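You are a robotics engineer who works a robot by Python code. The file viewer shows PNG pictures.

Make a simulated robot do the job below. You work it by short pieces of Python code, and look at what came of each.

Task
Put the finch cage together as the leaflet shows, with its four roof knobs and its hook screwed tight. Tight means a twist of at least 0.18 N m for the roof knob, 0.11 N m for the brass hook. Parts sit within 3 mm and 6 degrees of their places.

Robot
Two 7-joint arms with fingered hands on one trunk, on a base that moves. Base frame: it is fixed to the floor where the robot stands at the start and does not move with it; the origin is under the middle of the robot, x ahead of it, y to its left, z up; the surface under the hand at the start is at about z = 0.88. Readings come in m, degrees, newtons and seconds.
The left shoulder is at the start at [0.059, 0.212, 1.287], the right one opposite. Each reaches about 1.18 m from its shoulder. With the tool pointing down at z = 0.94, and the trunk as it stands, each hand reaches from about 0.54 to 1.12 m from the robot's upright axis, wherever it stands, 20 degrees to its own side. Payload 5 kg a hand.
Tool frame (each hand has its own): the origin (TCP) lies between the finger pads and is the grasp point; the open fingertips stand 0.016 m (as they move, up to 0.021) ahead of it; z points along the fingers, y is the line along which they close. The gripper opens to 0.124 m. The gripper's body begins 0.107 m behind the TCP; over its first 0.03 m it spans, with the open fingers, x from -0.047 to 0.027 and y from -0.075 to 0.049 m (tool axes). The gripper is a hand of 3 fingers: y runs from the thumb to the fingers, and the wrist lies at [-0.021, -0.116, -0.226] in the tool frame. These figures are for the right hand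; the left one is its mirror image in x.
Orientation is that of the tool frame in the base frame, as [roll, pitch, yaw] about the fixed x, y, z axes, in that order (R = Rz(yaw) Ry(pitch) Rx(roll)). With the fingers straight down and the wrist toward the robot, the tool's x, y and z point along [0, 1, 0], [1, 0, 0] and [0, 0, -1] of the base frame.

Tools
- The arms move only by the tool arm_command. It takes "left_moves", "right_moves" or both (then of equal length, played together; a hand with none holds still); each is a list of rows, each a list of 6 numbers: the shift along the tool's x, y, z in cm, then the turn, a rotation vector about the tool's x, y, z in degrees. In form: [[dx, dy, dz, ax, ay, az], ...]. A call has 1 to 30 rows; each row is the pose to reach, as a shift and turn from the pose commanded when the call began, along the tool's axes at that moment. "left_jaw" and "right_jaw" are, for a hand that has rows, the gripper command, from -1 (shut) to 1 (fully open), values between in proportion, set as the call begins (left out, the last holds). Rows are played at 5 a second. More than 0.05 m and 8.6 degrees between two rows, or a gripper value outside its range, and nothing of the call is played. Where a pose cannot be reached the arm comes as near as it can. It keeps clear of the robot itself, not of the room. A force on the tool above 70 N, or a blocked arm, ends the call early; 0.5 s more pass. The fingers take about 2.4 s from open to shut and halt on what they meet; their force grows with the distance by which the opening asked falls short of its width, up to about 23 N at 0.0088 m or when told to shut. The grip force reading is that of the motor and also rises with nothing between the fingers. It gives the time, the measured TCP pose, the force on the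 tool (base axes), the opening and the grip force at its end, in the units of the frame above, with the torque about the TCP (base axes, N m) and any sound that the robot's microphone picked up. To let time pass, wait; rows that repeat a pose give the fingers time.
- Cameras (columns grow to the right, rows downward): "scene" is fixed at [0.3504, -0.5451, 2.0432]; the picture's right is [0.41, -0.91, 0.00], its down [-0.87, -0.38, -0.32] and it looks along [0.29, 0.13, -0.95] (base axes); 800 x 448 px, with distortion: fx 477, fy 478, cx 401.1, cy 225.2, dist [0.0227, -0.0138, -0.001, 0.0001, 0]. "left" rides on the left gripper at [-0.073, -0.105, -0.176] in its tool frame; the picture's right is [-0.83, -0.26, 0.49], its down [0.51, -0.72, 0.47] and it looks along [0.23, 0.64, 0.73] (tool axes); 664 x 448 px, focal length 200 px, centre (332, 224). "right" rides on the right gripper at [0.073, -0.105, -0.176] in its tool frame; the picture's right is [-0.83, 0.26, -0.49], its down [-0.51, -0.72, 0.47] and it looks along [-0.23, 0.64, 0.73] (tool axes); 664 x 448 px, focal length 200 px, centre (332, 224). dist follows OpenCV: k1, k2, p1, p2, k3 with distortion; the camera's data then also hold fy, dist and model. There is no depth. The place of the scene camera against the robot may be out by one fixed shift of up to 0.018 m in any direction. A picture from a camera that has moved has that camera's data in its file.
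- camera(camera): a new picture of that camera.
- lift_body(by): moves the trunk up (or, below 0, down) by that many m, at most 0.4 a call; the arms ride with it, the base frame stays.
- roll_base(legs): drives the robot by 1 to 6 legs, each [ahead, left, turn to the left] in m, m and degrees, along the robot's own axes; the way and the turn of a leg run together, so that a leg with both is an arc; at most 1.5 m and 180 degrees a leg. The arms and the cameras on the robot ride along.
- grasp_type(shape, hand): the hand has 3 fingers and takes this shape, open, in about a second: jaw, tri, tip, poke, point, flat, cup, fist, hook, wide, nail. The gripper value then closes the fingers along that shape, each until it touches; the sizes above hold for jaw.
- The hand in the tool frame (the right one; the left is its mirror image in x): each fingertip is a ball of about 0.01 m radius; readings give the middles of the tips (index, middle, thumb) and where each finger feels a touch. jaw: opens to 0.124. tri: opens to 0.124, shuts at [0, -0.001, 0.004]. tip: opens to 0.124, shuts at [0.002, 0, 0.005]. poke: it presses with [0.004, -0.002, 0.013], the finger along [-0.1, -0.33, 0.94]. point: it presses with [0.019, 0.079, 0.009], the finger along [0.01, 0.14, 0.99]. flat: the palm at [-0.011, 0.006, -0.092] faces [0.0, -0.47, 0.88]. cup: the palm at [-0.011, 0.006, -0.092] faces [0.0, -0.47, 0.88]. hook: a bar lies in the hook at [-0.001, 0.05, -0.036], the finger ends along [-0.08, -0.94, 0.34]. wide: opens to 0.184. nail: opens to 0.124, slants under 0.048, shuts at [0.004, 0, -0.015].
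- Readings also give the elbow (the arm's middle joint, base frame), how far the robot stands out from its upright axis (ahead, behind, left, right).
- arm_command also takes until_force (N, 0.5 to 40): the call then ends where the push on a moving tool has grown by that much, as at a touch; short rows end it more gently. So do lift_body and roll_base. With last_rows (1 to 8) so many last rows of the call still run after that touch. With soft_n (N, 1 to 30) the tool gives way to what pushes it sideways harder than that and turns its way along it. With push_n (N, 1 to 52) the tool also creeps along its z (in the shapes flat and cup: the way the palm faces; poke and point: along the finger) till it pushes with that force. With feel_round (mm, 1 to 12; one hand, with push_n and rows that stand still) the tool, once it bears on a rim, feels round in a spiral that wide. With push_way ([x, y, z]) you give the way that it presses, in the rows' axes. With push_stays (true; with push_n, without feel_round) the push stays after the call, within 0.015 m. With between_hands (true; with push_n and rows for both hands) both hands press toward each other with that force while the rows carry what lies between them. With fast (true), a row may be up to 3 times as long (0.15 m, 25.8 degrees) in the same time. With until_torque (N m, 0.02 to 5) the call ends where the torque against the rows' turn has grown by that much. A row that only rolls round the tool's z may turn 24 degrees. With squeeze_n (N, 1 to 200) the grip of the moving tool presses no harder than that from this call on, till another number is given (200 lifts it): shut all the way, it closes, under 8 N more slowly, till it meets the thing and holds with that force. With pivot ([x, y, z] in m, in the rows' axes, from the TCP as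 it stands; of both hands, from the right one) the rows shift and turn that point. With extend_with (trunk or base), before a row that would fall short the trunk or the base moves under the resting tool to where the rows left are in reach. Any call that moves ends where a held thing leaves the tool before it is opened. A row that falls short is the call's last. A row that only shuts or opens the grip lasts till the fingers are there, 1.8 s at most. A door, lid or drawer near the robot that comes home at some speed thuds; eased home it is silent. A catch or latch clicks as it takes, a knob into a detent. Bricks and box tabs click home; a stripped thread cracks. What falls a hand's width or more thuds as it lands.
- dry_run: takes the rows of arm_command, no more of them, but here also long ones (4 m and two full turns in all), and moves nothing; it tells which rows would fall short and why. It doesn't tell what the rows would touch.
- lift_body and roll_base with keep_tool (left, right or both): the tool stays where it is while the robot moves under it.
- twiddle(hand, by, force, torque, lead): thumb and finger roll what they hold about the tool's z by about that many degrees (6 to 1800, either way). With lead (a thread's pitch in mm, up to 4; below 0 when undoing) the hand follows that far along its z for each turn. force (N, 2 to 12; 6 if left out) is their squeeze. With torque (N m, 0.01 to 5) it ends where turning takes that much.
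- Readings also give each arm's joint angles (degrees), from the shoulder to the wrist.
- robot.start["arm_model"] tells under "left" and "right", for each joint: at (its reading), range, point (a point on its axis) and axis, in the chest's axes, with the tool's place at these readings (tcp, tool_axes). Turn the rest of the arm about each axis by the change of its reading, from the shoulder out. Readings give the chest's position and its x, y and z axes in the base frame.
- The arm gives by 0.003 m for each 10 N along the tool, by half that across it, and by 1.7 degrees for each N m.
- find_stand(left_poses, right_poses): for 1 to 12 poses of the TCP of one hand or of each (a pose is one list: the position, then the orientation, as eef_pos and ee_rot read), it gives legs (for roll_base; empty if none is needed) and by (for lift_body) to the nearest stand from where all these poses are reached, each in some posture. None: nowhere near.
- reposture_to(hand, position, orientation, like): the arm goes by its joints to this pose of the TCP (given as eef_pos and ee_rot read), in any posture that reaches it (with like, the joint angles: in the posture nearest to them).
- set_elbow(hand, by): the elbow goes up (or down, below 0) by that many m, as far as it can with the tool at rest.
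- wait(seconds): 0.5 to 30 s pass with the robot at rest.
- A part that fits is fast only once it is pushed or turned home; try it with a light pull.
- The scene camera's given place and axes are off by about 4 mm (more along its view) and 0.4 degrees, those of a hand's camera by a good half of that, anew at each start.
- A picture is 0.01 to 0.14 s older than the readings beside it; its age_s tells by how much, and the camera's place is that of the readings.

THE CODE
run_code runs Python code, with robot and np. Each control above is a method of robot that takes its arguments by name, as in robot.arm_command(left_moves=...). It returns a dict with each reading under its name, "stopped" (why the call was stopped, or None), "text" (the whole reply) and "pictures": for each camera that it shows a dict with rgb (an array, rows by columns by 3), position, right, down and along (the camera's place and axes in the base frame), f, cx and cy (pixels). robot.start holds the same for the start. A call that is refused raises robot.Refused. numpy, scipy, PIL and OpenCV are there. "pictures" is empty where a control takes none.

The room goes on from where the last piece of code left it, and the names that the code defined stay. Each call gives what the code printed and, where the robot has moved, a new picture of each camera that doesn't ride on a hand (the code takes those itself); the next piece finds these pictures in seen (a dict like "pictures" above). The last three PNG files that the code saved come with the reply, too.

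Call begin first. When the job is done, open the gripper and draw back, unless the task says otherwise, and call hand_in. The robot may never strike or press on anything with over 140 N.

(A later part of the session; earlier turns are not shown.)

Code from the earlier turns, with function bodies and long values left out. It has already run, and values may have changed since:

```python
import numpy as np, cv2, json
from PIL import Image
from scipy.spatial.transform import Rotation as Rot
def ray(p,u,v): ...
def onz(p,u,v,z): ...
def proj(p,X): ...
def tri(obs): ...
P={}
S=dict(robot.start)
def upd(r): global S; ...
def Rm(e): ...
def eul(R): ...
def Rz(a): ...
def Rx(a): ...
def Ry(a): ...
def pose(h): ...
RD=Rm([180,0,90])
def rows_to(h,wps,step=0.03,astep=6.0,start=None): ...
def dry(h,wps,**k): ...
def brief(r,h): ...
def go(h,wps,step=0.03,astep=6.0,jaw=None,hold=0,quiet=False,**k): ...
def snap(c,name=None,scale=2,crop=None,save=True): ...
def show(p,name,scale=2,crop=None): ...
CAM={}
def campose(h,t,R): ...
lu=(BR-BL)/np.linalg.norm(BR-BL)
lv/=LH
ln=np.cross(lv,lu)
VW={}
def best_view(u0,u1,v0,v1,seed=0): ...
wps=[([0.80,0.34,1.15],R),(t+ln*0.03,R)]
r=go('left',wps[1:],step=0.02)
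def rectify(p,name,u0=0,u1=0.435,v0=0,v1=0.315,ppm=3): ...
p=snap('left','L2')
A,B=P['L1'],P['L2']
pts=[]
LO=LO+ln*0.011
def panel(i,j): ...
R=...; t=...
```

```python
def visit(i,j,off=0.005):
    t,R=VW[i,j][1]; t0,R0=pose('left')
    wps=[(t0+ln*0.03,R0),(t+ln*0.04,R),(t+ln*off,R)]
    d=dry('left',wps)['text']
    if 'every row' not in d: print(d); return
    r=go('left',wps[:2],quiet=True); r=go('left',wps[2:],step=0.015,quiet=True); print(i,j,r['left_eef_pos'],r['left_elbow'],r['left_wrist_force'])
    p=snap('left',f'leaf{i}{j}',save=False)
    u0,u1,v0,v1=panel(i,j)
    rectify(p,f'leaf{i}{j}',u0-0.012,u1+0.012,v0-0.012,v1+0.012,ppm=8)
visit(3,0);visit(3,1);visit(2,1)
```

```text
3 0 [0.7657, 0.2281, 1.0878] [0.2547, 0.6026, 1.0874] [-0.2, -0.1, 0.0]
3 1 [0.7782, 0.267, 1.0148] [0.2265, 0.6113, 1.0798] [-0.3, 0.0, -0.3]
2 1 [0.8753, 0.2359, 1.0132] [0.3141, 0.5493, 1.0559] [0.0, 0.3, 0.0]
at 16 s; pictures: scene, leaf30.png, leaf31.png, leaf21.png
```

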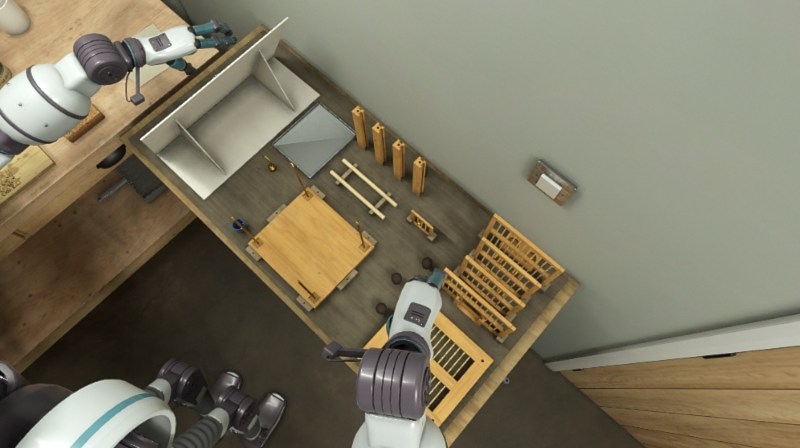

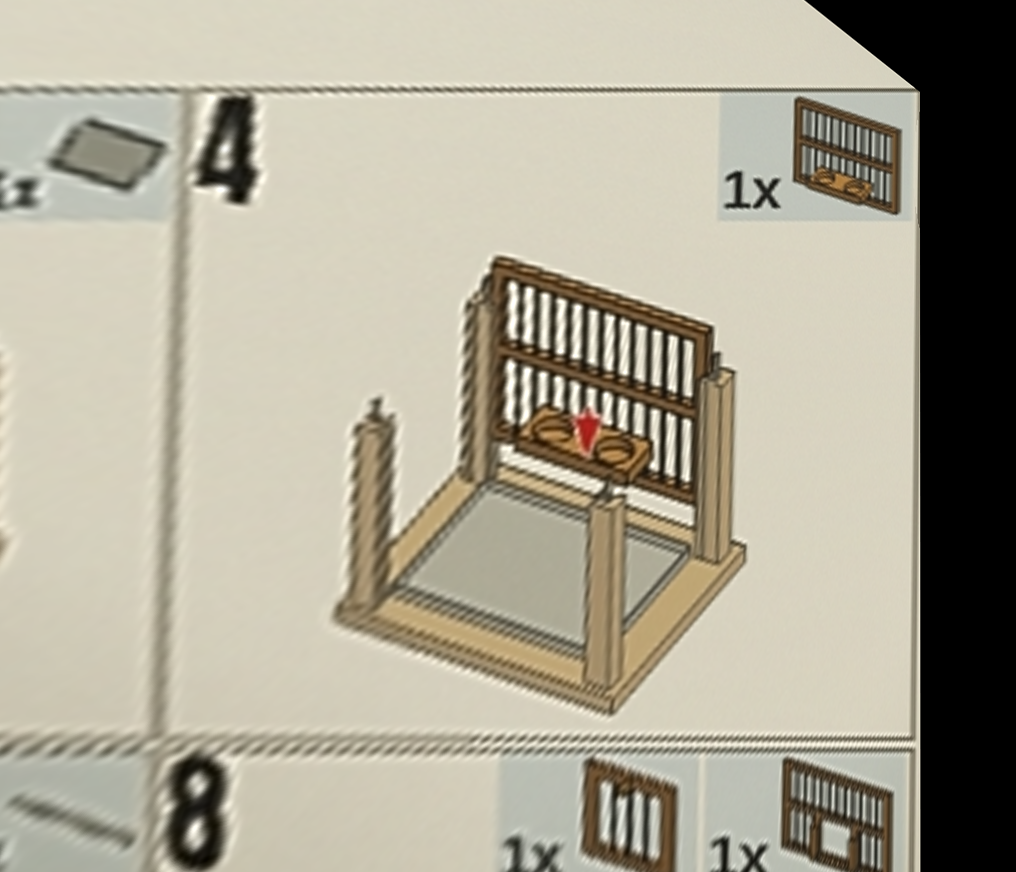

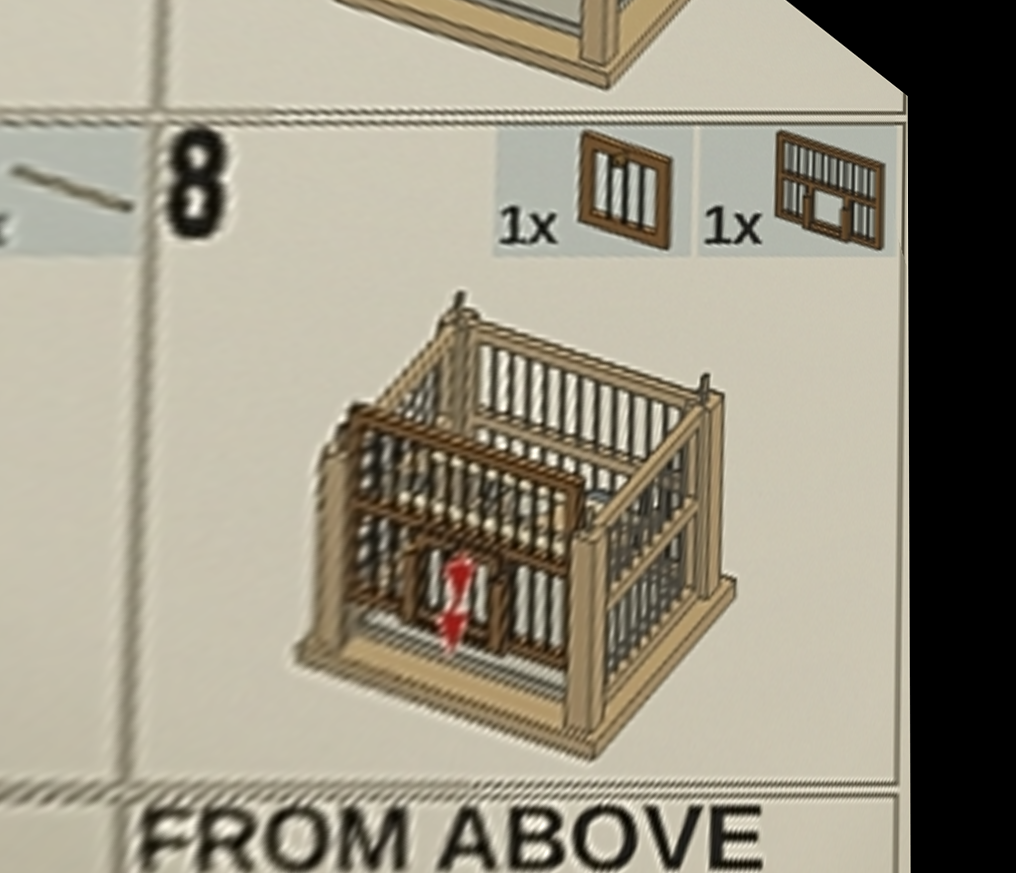

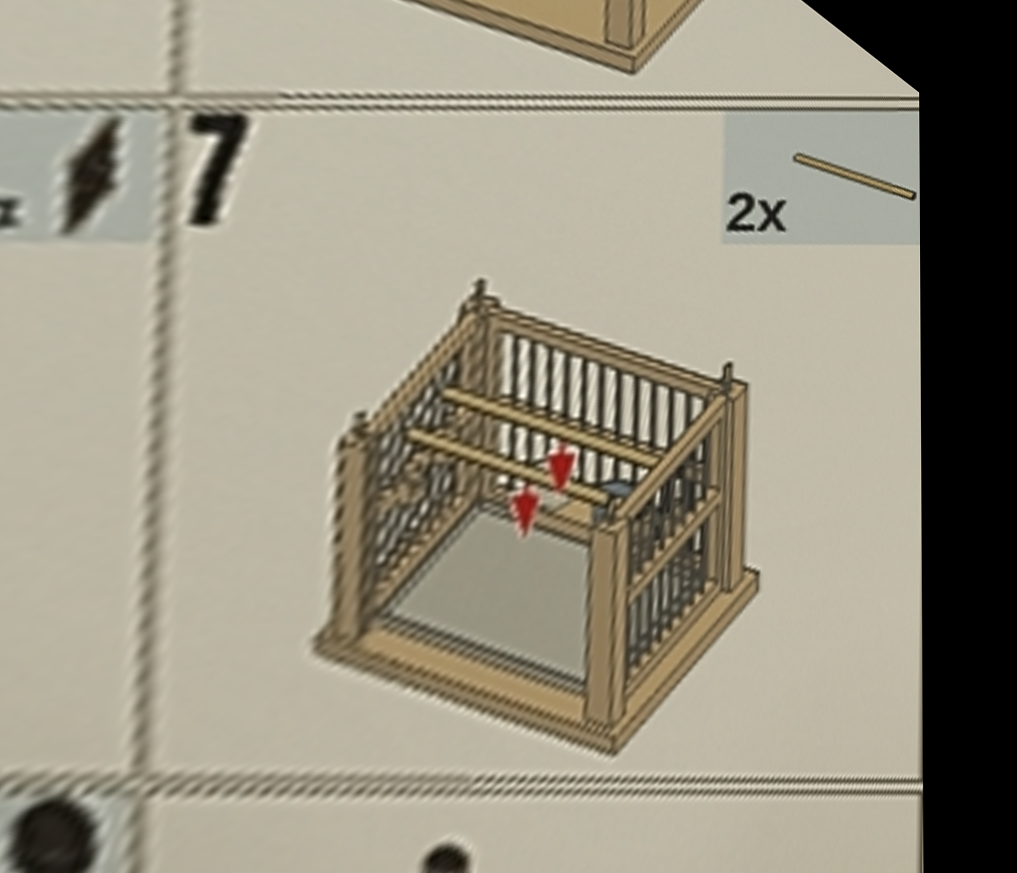

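```python
visit(1,1);visit(1,0);visit(0,1)
```

```text
1 1 [0.9654, 0.2341, 1.0181] [0.3724, 0.4866, 1.0553] [-0.4, 0.0, 0.3]
1 0 [0.9445, 0.185, 1.0593] [0.4054, 0.4733, 1.0826] [0.0, 0.5, -0.1]
0 1 [0.9802, 0.2754, 0.9773] [0.4502, 0.4327, 1.1145] [0.8, 0.5, -0.4]
at 26 s; pictures: scene, leaf11.png, leaf10.png, leaf01.png
```

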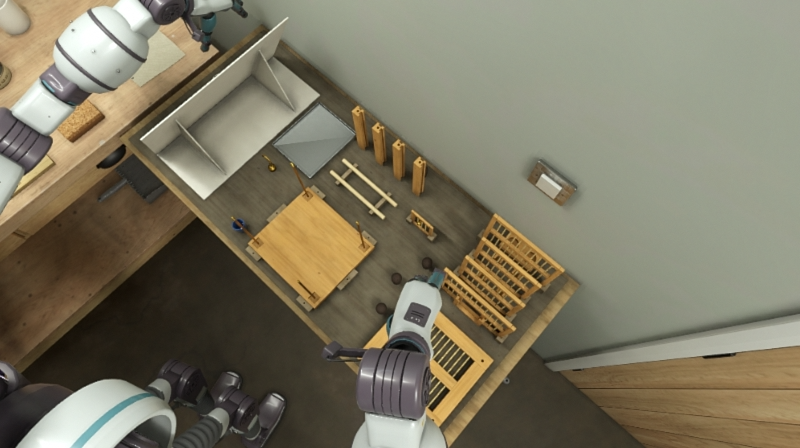

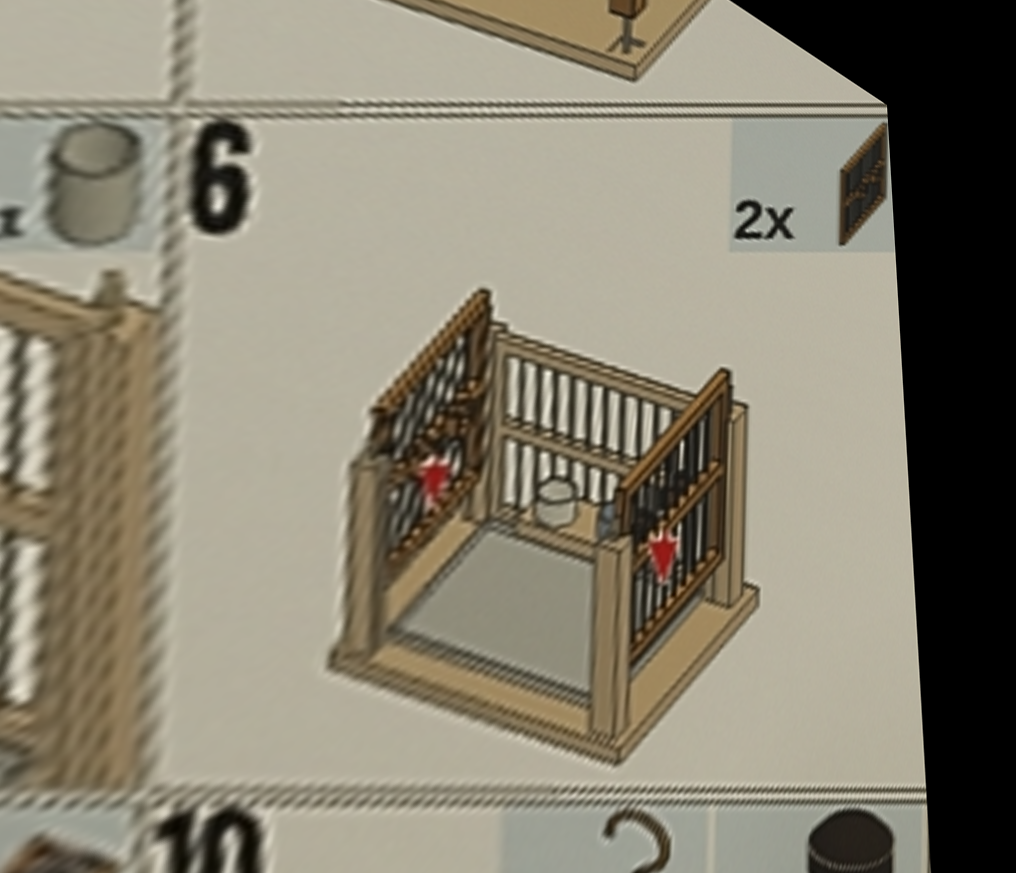

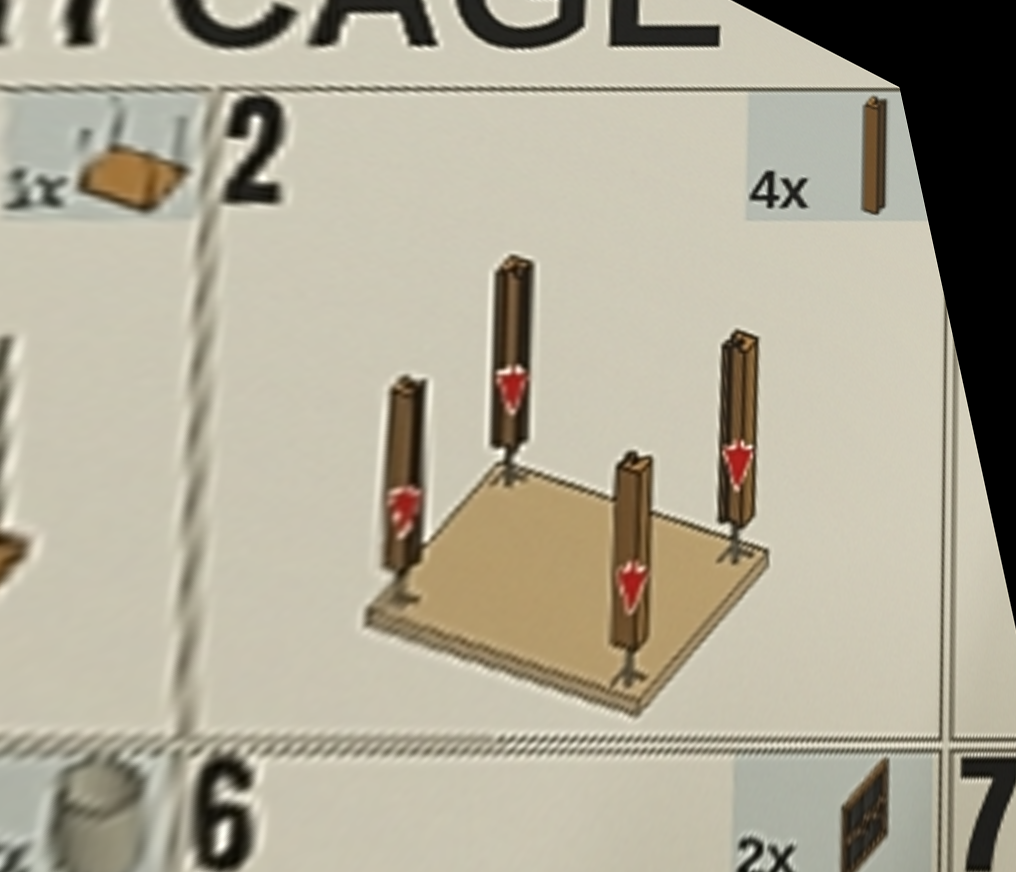

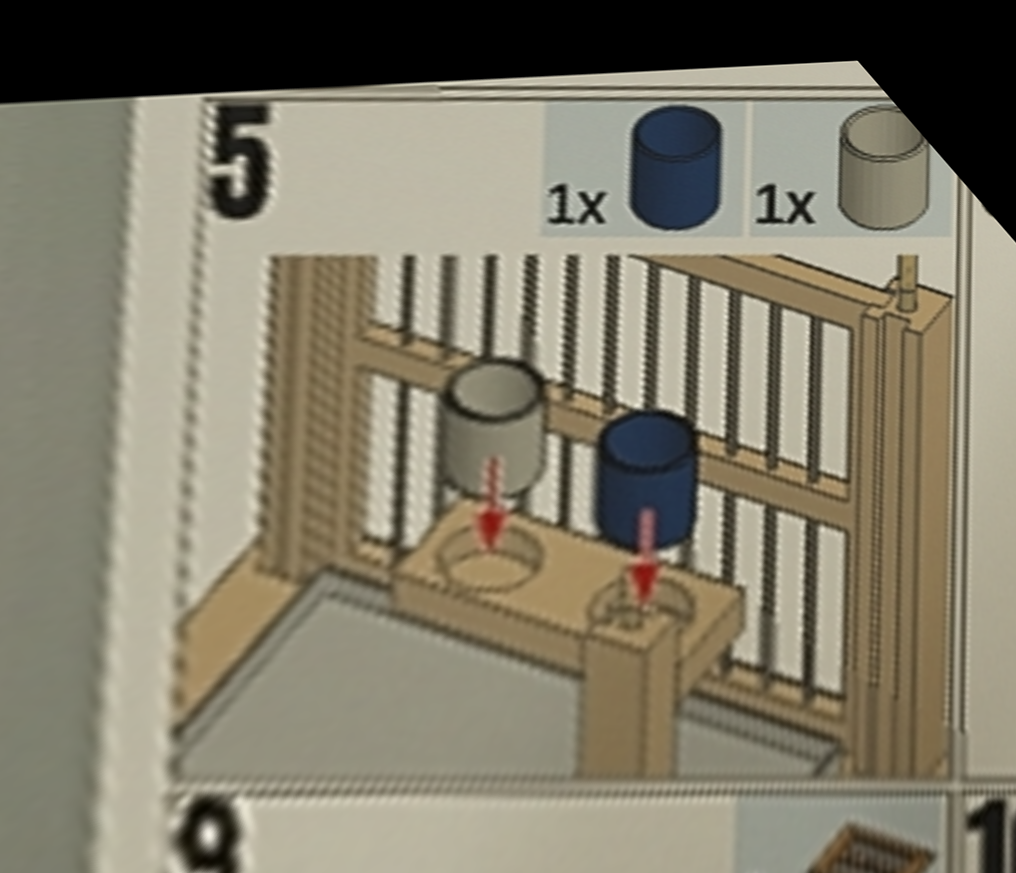

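```python
visit(0,2);visit(1,2);visit(2,2)
```

```text
0 2 [1.0004, 0.3406, 0.9765] [0.4501, 0.4414, 1.1291] [-1.0, -0.5, -0.2]
1 2 [0.9806, 0.2985, 0.9946] [0.3948, 0.5046, 1.11] [-0.7, -0.3, -0.1]
2 2 [0.8846, 0.331, 0.9959] [0.3145, 0.5784, 1.1091] [0.3, -0.3, -0.3]
at 34 s; pictures: scene, leaf02.png, leaf12.png, leaf22.png
```

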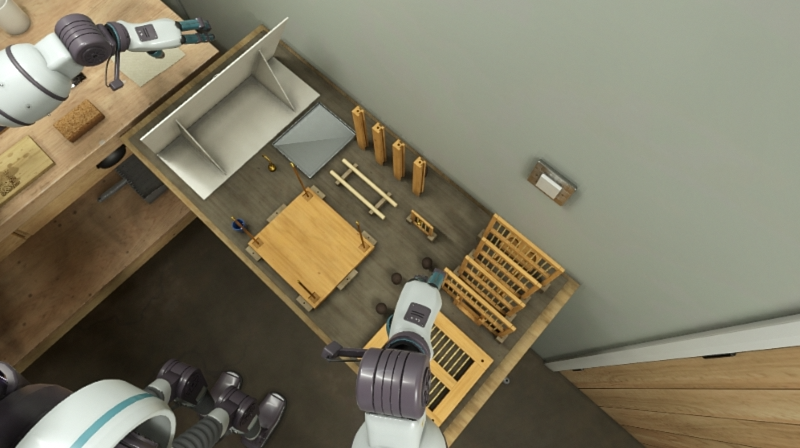

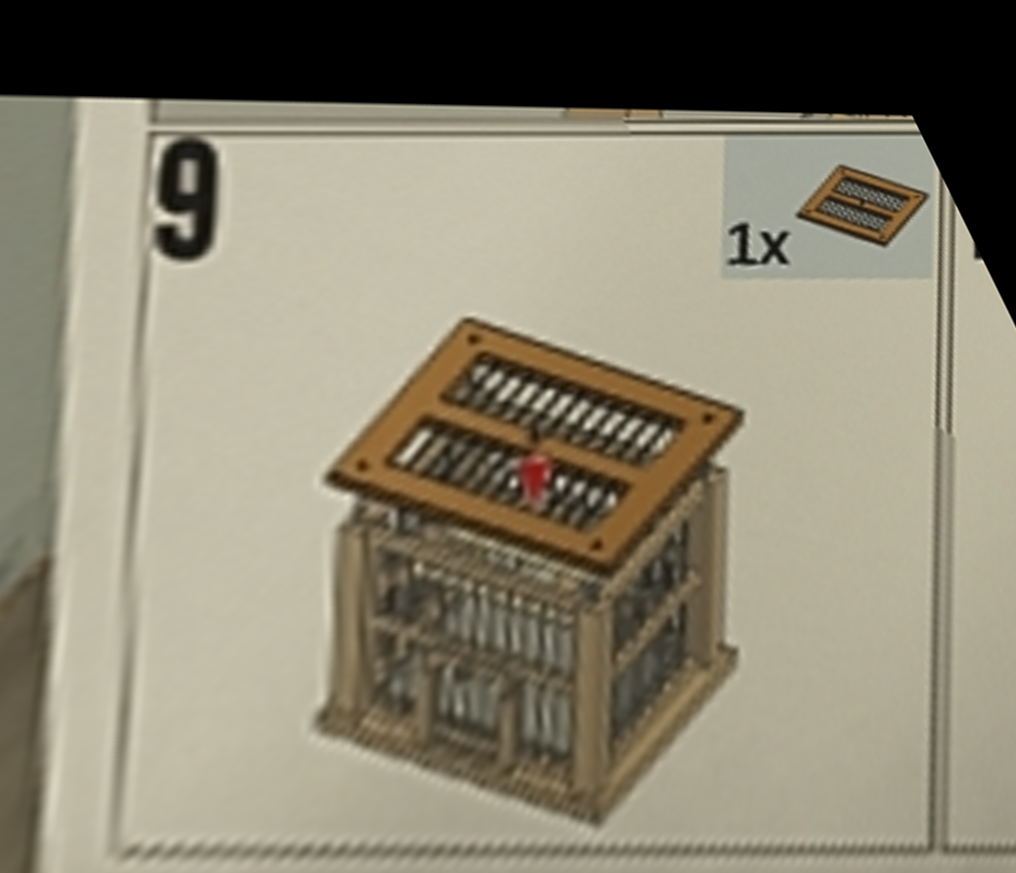

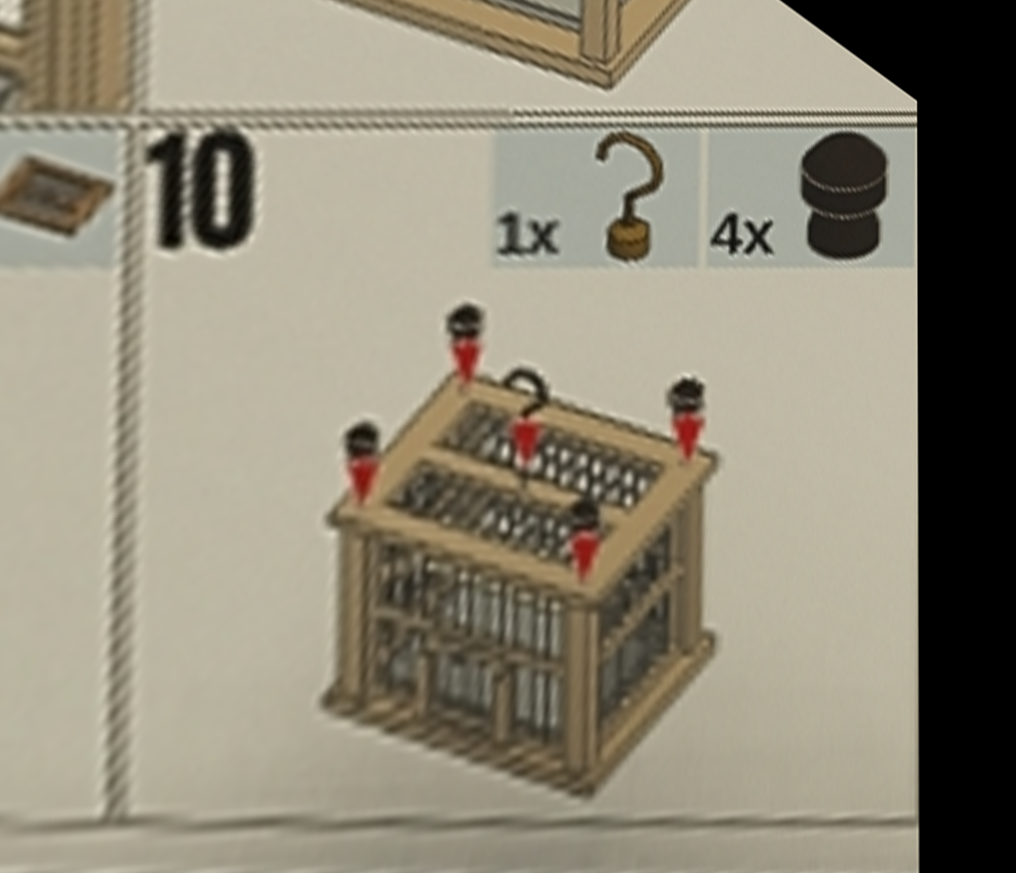

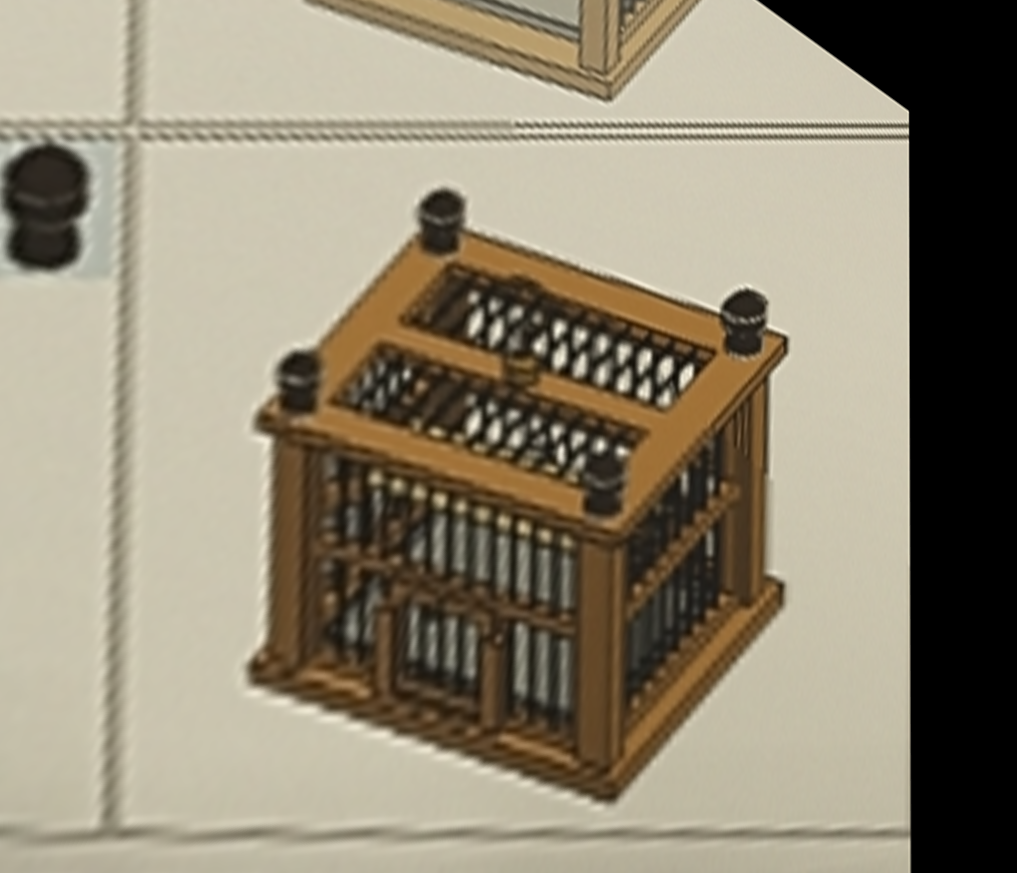

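```python
visit(3,2);visit(2,0)
show(P['leaf22'],'raw22')
```

```text
3 2 [0.7836, 0.3627, 0.9963] [0.2267, 0.637, 1.1425] [0.2, -0.6, 0.1]
2 0 [0.8624, 0.1983, 1.0859] [0.3335, 0.5517, 1.0845] [-0.1, -0.5, -0.8]
at 39 s; pictures: scene, leaf32.png, leaf20.png, raw22.png
```

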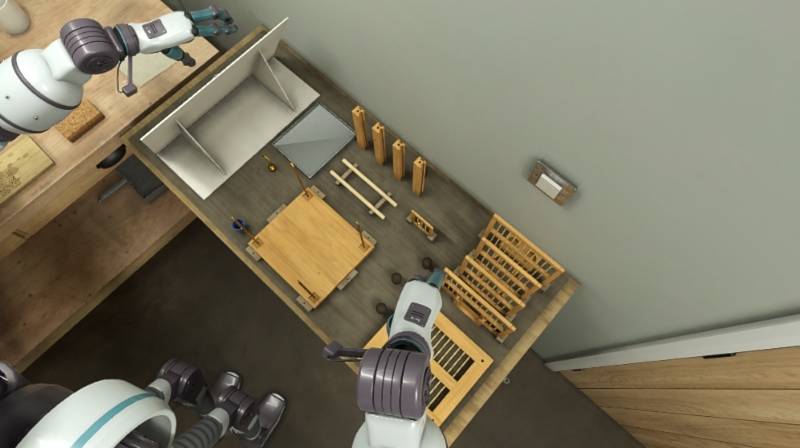

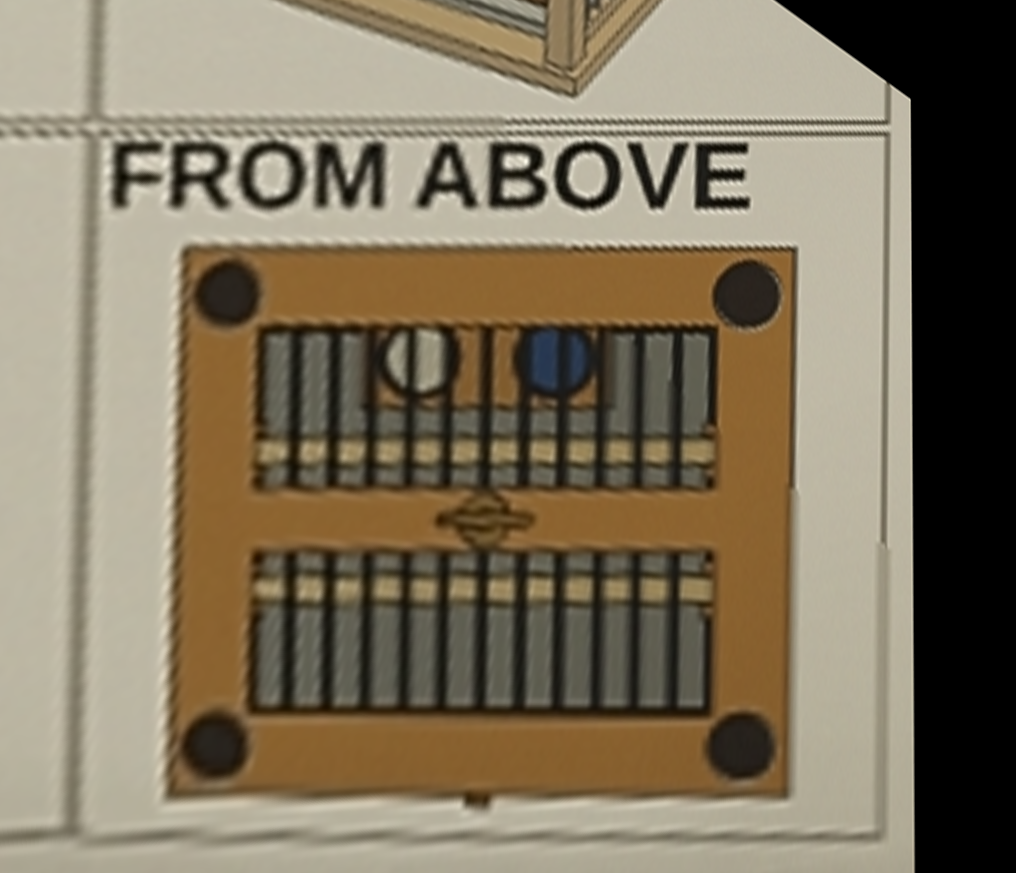

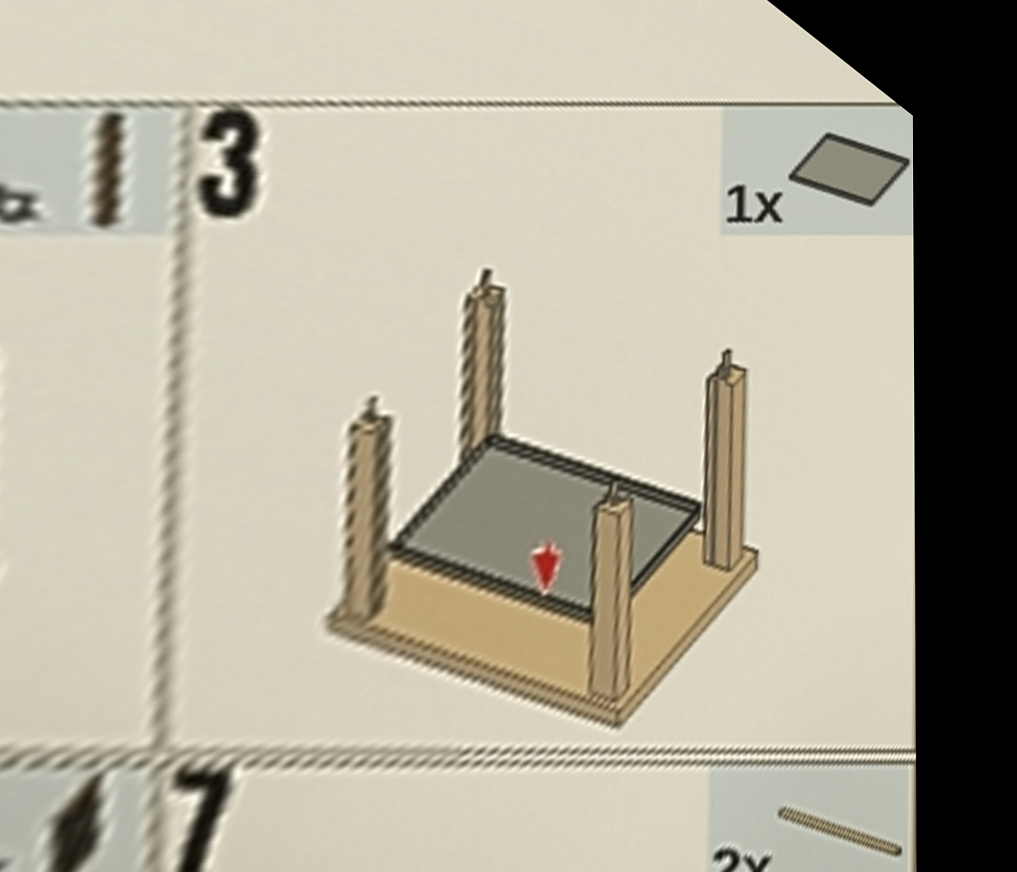

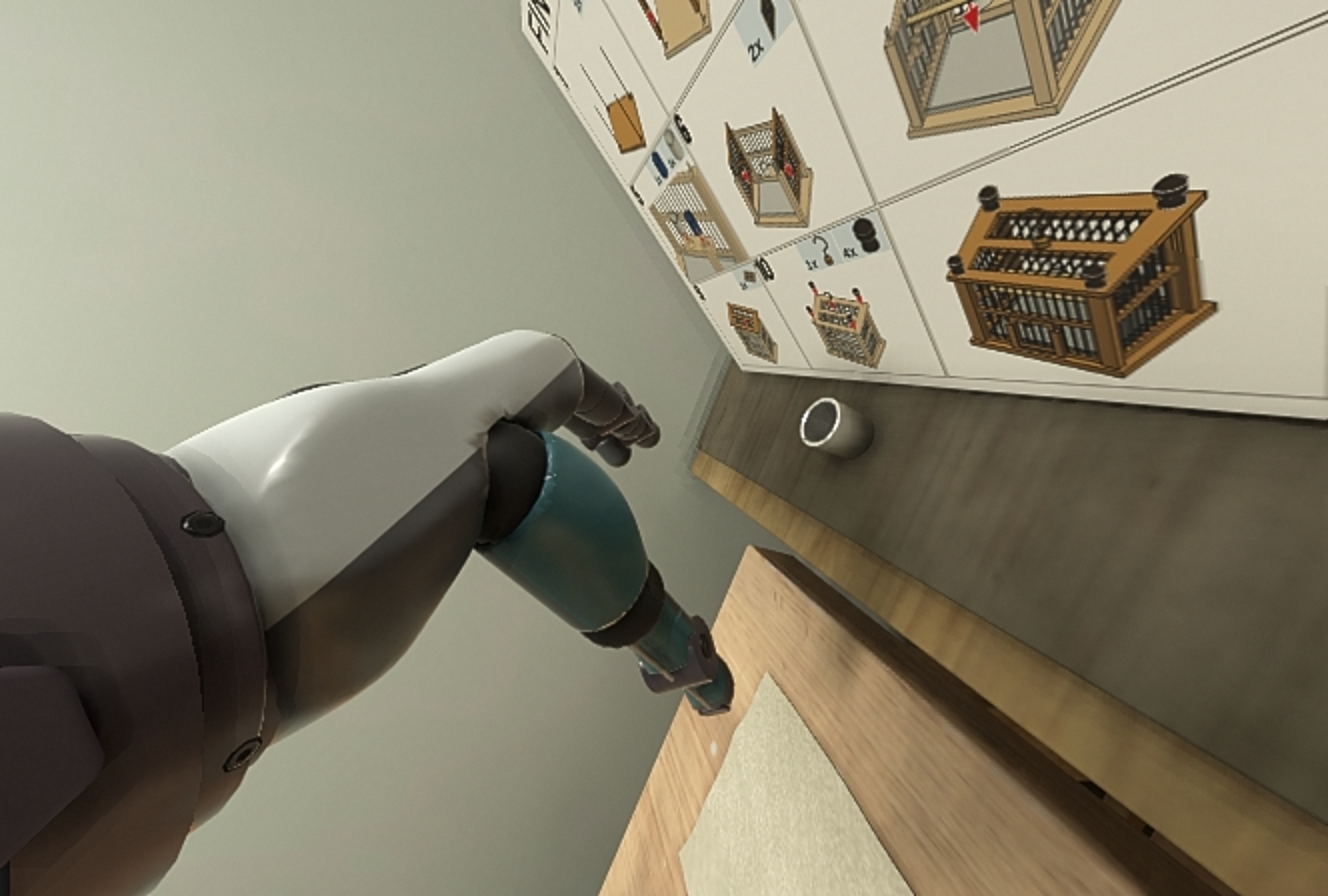

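```python
VIEWS={}
def view(h,name,save=False,scale=2):
    p=snap(h,name,scale=scale,save=save); t,R=pose(h)
    p['t']=t;p['R']=R;p['hand']=h; VIEWS[name]=p; return p
t0,R0=pose('left')
go('left',[(t0+[0,0.04,0.06],R0),([0.8,0.28,1.3],Rz(-20)@RD)])
go('left',[([0.72,0.0,1.3],Rz(-20)@RD)]); view('left','La',True)
go('left',[([0.62,-0.05,1.22],Rz(-35)@RD)]); view('left','Lb',True)
go('left',[([0.72,-0.2,1.22],Rz(-35)@RD)]); view('left','Lc',True)
print(S['left_elbow'])
```

```text
t=41.9 stop=None pos=[0.7974, 0.2791, 1.3005] rot=[179.9, -0.4, 70.2] F=[0.5, 0.3, -0.1] T=[0.02, 0.02, 0.05] w=0.1238 gf=0.0
   > left joints allow a turn about the tool's z of: [100.0, -150.0]
t=44.6 stop=None pos=[0.7216, 0.003, 1.3009] rot=[179.9, 0.2, 69.9] F=[-0.3, 1.5, 0.5] T=[-0.01, -0.03, 0.01] w=0.1238 gf=0.1
   > left joints allow a turn about the tool's z of: [180.0, -160.0]
t=46.1 stop=None pos=[0.6212, -0.0529, 1.2194] rot=[179.9, -0.4, 55.1] F=[0.4, -0.2, 0.1] T=[0.04, -0.04, 0.01] w=0.1238 gf=0.1
   > left joints allow a turn about the tool's z of: [200.0, -160.0]
t=47.7 stop=None pos=[0.7178, -0.1988, 1.2201] rot=[-179.6, 0.3, 55.0] F=[1.0, -0.4, 0.7] T=[0.04, 0.0, -0.04] w=0.1238 gf=0.1
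   > left joints allow a turn about the tool's z of: [130.0, -150.0]
[0.5376, 0.258, 1.2318]
at 48 s; pictures: scene, La.png, Lb.png, Lc.png
```

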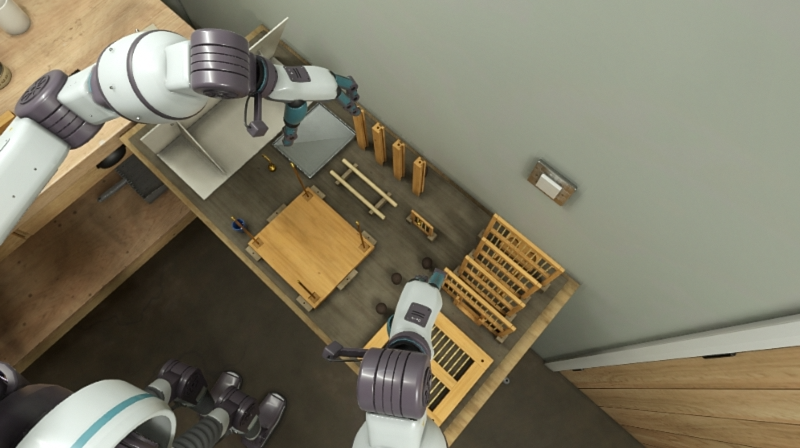

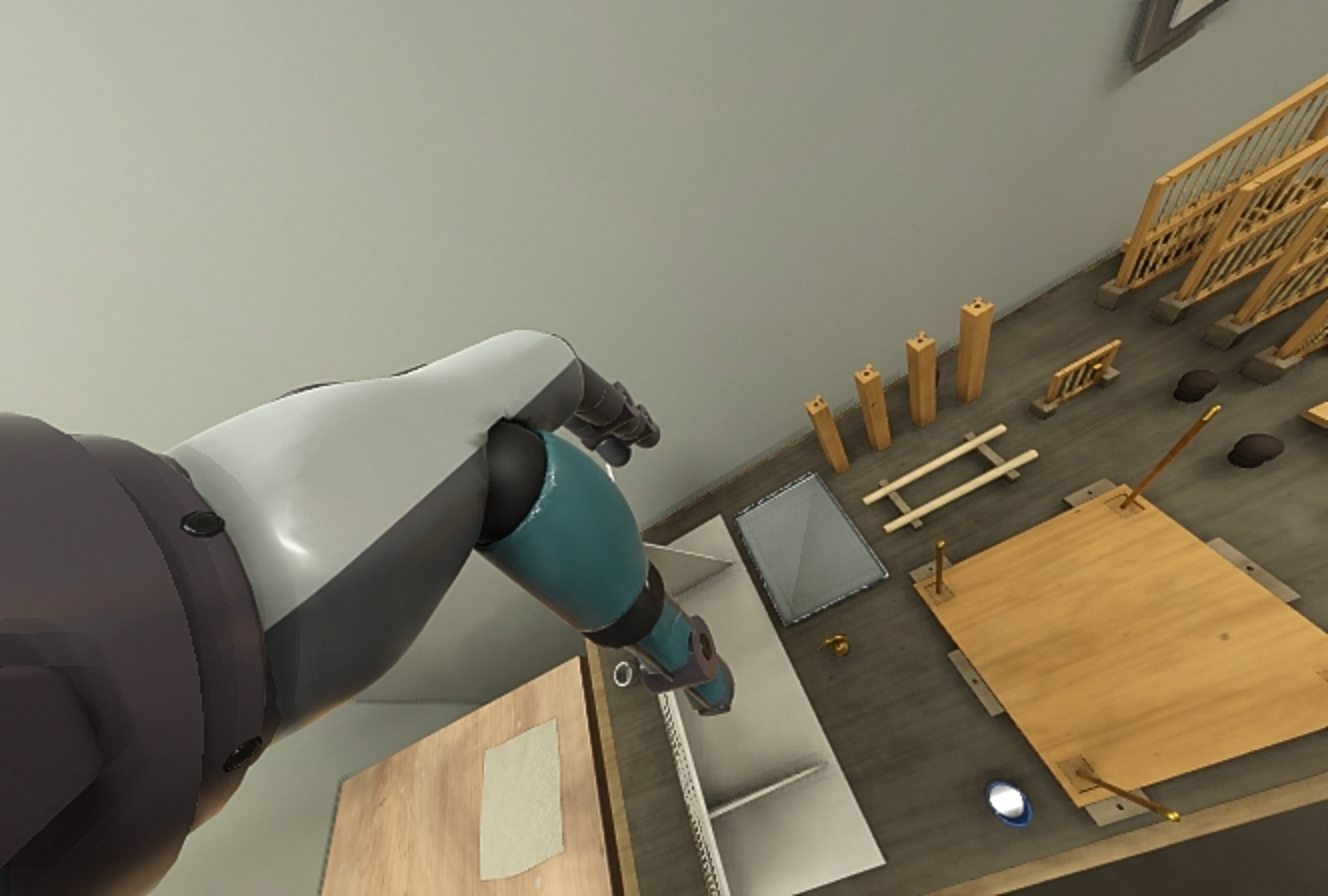

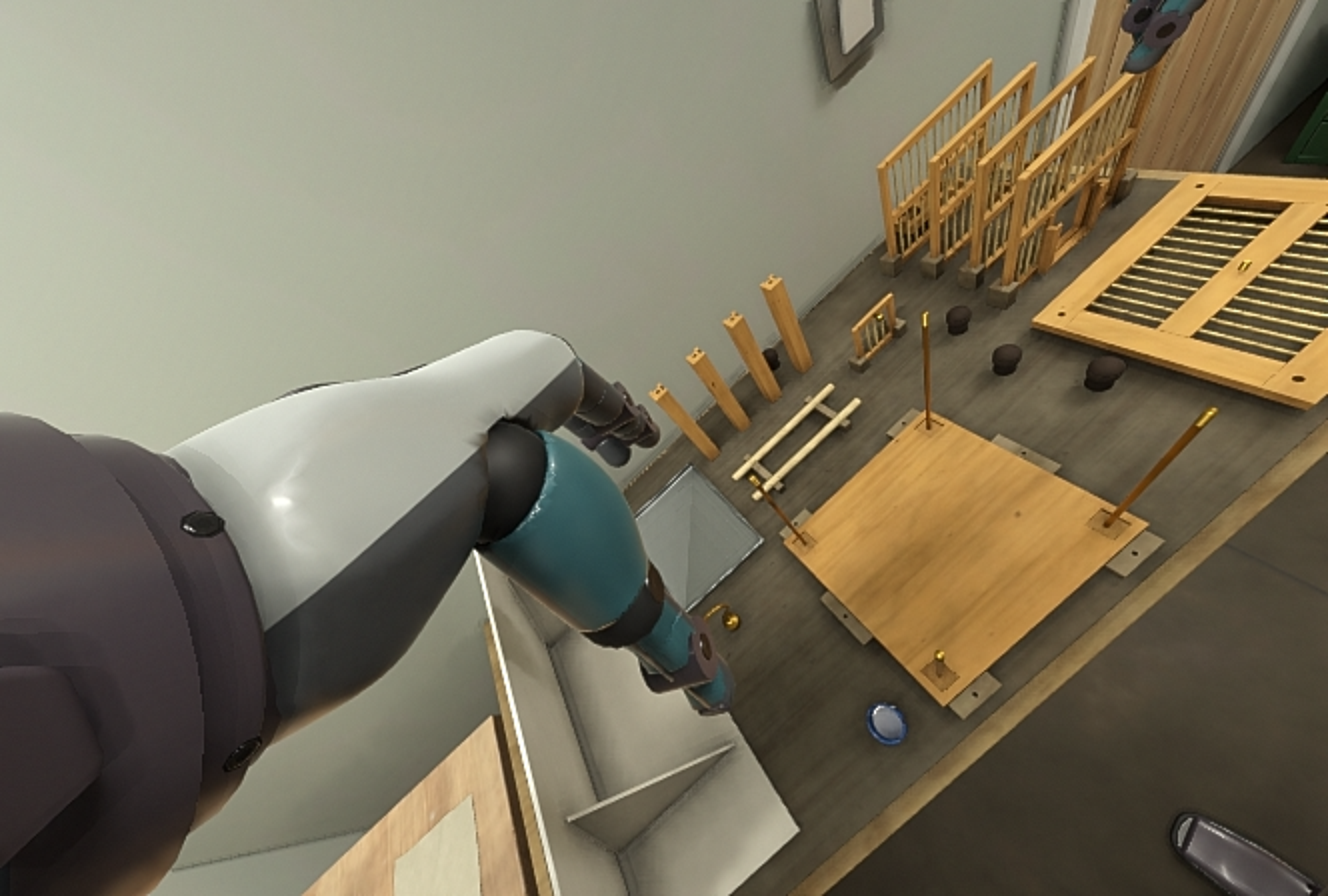

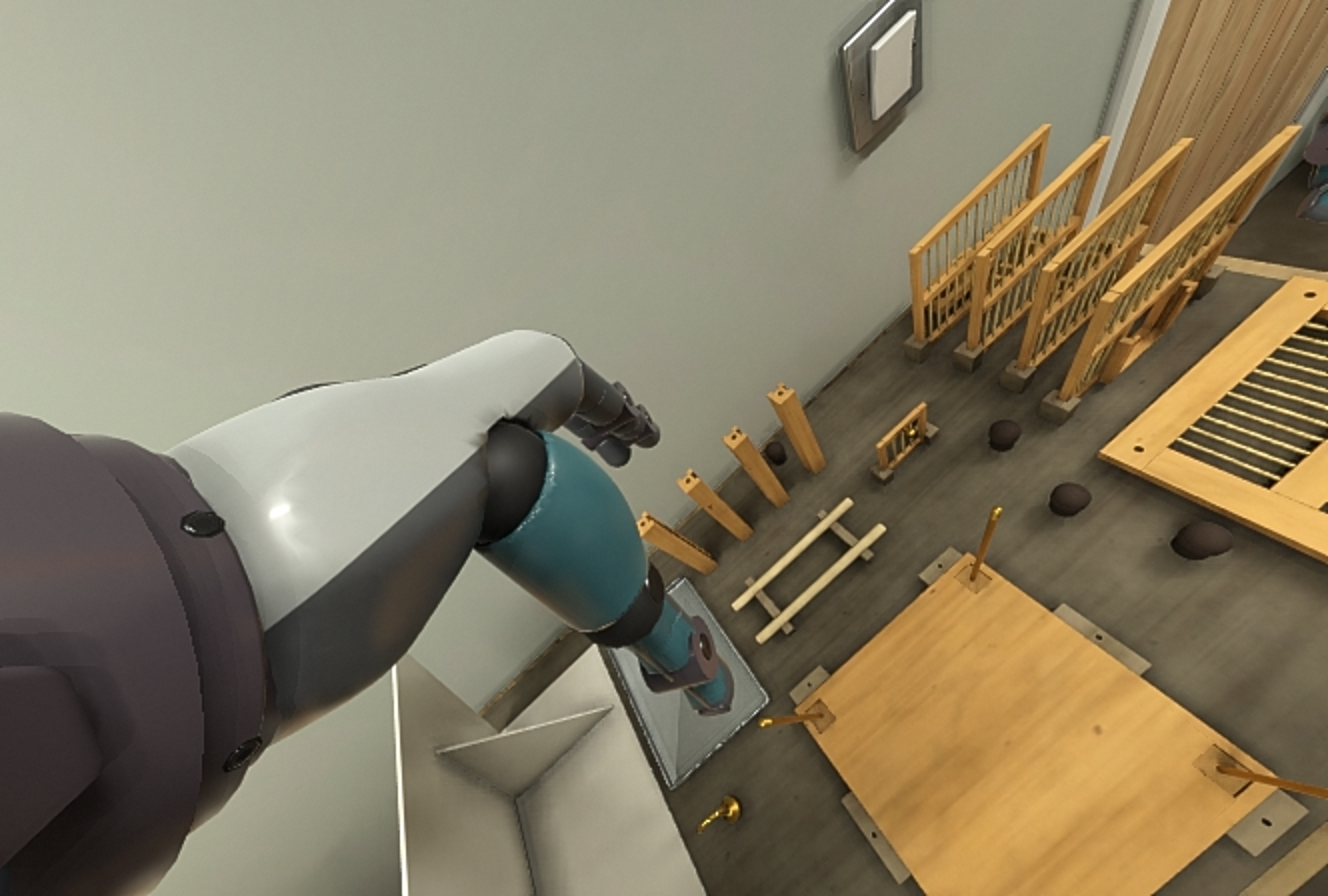

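```python
CMD={'left':None,'right':(np.array(robot.start['right_eef_pos']),Rm(robot.start['right_ee_rot']))}
def cmd(h): return CMD[h] if CMD[h] is not None else pose(h)
def err(h):
    t,R=pose(h);tc,Rc=cmd(h)
    return np.round((t-tc)*1000,1),np.round(np.degrees(Rot.from_matrix(R@Rc.T).as_rotvec()),2)
def go(h,wps,step=0.03,astep=6.0,jaw=None,hold=0,quiet=False,**k):
    st=cmd(h)
    rows=rows_to(h,wps,step,astep,start=st)
    rows+= [rows[-1]]*hold
    assert len(rows)<=30,len(rows)
    a={h+'_moves':rows}
    if jaw is not None: a[h+'_jaw']=float(jaw)
    r=upd(robot.arm_command(**a,**k))
    l=np.array(rows[-1]); CMD[h]=(st[0]+st[1]@l[:3]/100, st[1]@Rot.from_rotvec(np.radians(l[3:])).as_matrix())
    if not quiet or r['stopped']: brief(r,h); print('   err',*err(h))
    if r['stopped'] or 'push_n' in k or 'soft_n' in k: CMD[h]=None
    return r
go('left',[([0.68,0.05,1.3],Rz(-20)@RD)]); view('left','Ld')
go('right',[([0.46,-0.5,1.2],RD)]); view('right','Ra')
go('right',[([0.56,-0.42,1.2],Rz(-18)@RD)]); view('right','Rb',True)
go('right',[([0.56,-0.42,1.2],Rz(15)@RD)]); view('right','Rc')
go('right',[([0.66,-0.42,1.2],Rz(-18)@RD)]); view('right','Rd',True)
go('right',[([0.56,-0.42,1.2],Rz(-18)@RD)]); view('right','Re')
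print(S['right_joint angles'],S['right_elbow'])
```

```text
t=50.0 stop=None pos=[0.679, 0.0475, 1.3005] rot=[179.6, 0.0, 69.9] F=[-0.8, 0.2, 0.4] T=[-0.04, 0.07, 0.01] w=0.1238 gf=0.0
   > left joints allow a turn about the tool's z of: [190.0, -150.0]
   err [-1.  -2.5  0.5] [-0.14 -0.38 -0.1 ]
t=51.0 stop=None pos=[0.4599, -0.4995, 1.1998] rot=[180.0, 0.0, 90.0] F=[0.0, 0.3, 0.4] T=[-0.04, -0.01, -0.01] w=0.1236 gf=0.0
   > right joints allow a turn about the tool's z of: [60.0, -200.0]
   err [-0.1  0.5 -0.2] [0. 0. 0.]
t=53.3 stop=None pos=[0.5607, -0.4191, 1.1984] rot=[-179.8, -0.1, 72.3] F=[-0.7, 0.2, 0.2] T=[0.0, 0.0, 0.03] w=0.1237 gf=0.1
   > right joints allow a turn about the tool's z of: [130.0, -220.0]
   err [ 0.7  0.9 -1.6] [0.16 0.16 0.3 ]
t=55.7 stop=None pos=[0.5603, -0.4194, 1.1995] rot=[179.9, 0.0, 105.0] F=[0.2, 0.5, 0.3] T=[-0.01, 0.01, -0.03] w=0.1237 gf=0.1
   > right joints allow a turn about the tool's z of: [160.0, -190.0]
   err [ 0.3  0.6 -0.5] [ 0.03 -0.1   0.  ]
t=57.6 stop=None pos=[0.659, -0.422, 1.1995] rot=[179.8, -0.1, 71.9] F=[-0.1, -0.3, 0.2] T=[0.02, 0.02, -0.01] w=0.1237 gf=0.0
   > right joints allow a turn about the tool's z of: [130.0, -210.0]
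   err [-1.  -2.  -0.5] [ 0.03 -0.22 -0.1 ]
t=58.8 stop=None pos=[0.5576, -0.4202, 1.1985] rot=[179.5, -0.1, 71.9] F=[0.0, -0.2, -0.1] T=[0.01, 0.0, 0.0] w=0.1237 gf=0.0
   > right joints allow a turn about the tool's z of: [130.0, -220.0]
   err [-2.4 -0.2 -1.5] [-0.06 -0.51 -0.1 ]
[11.6, 97.0, 27.7, 131.1, 72.9, -80.1, 63.3] [0.1054, -0.6873, 1.3574]
at 59 s; pictures: scene, Rb.png, Rd.png
```

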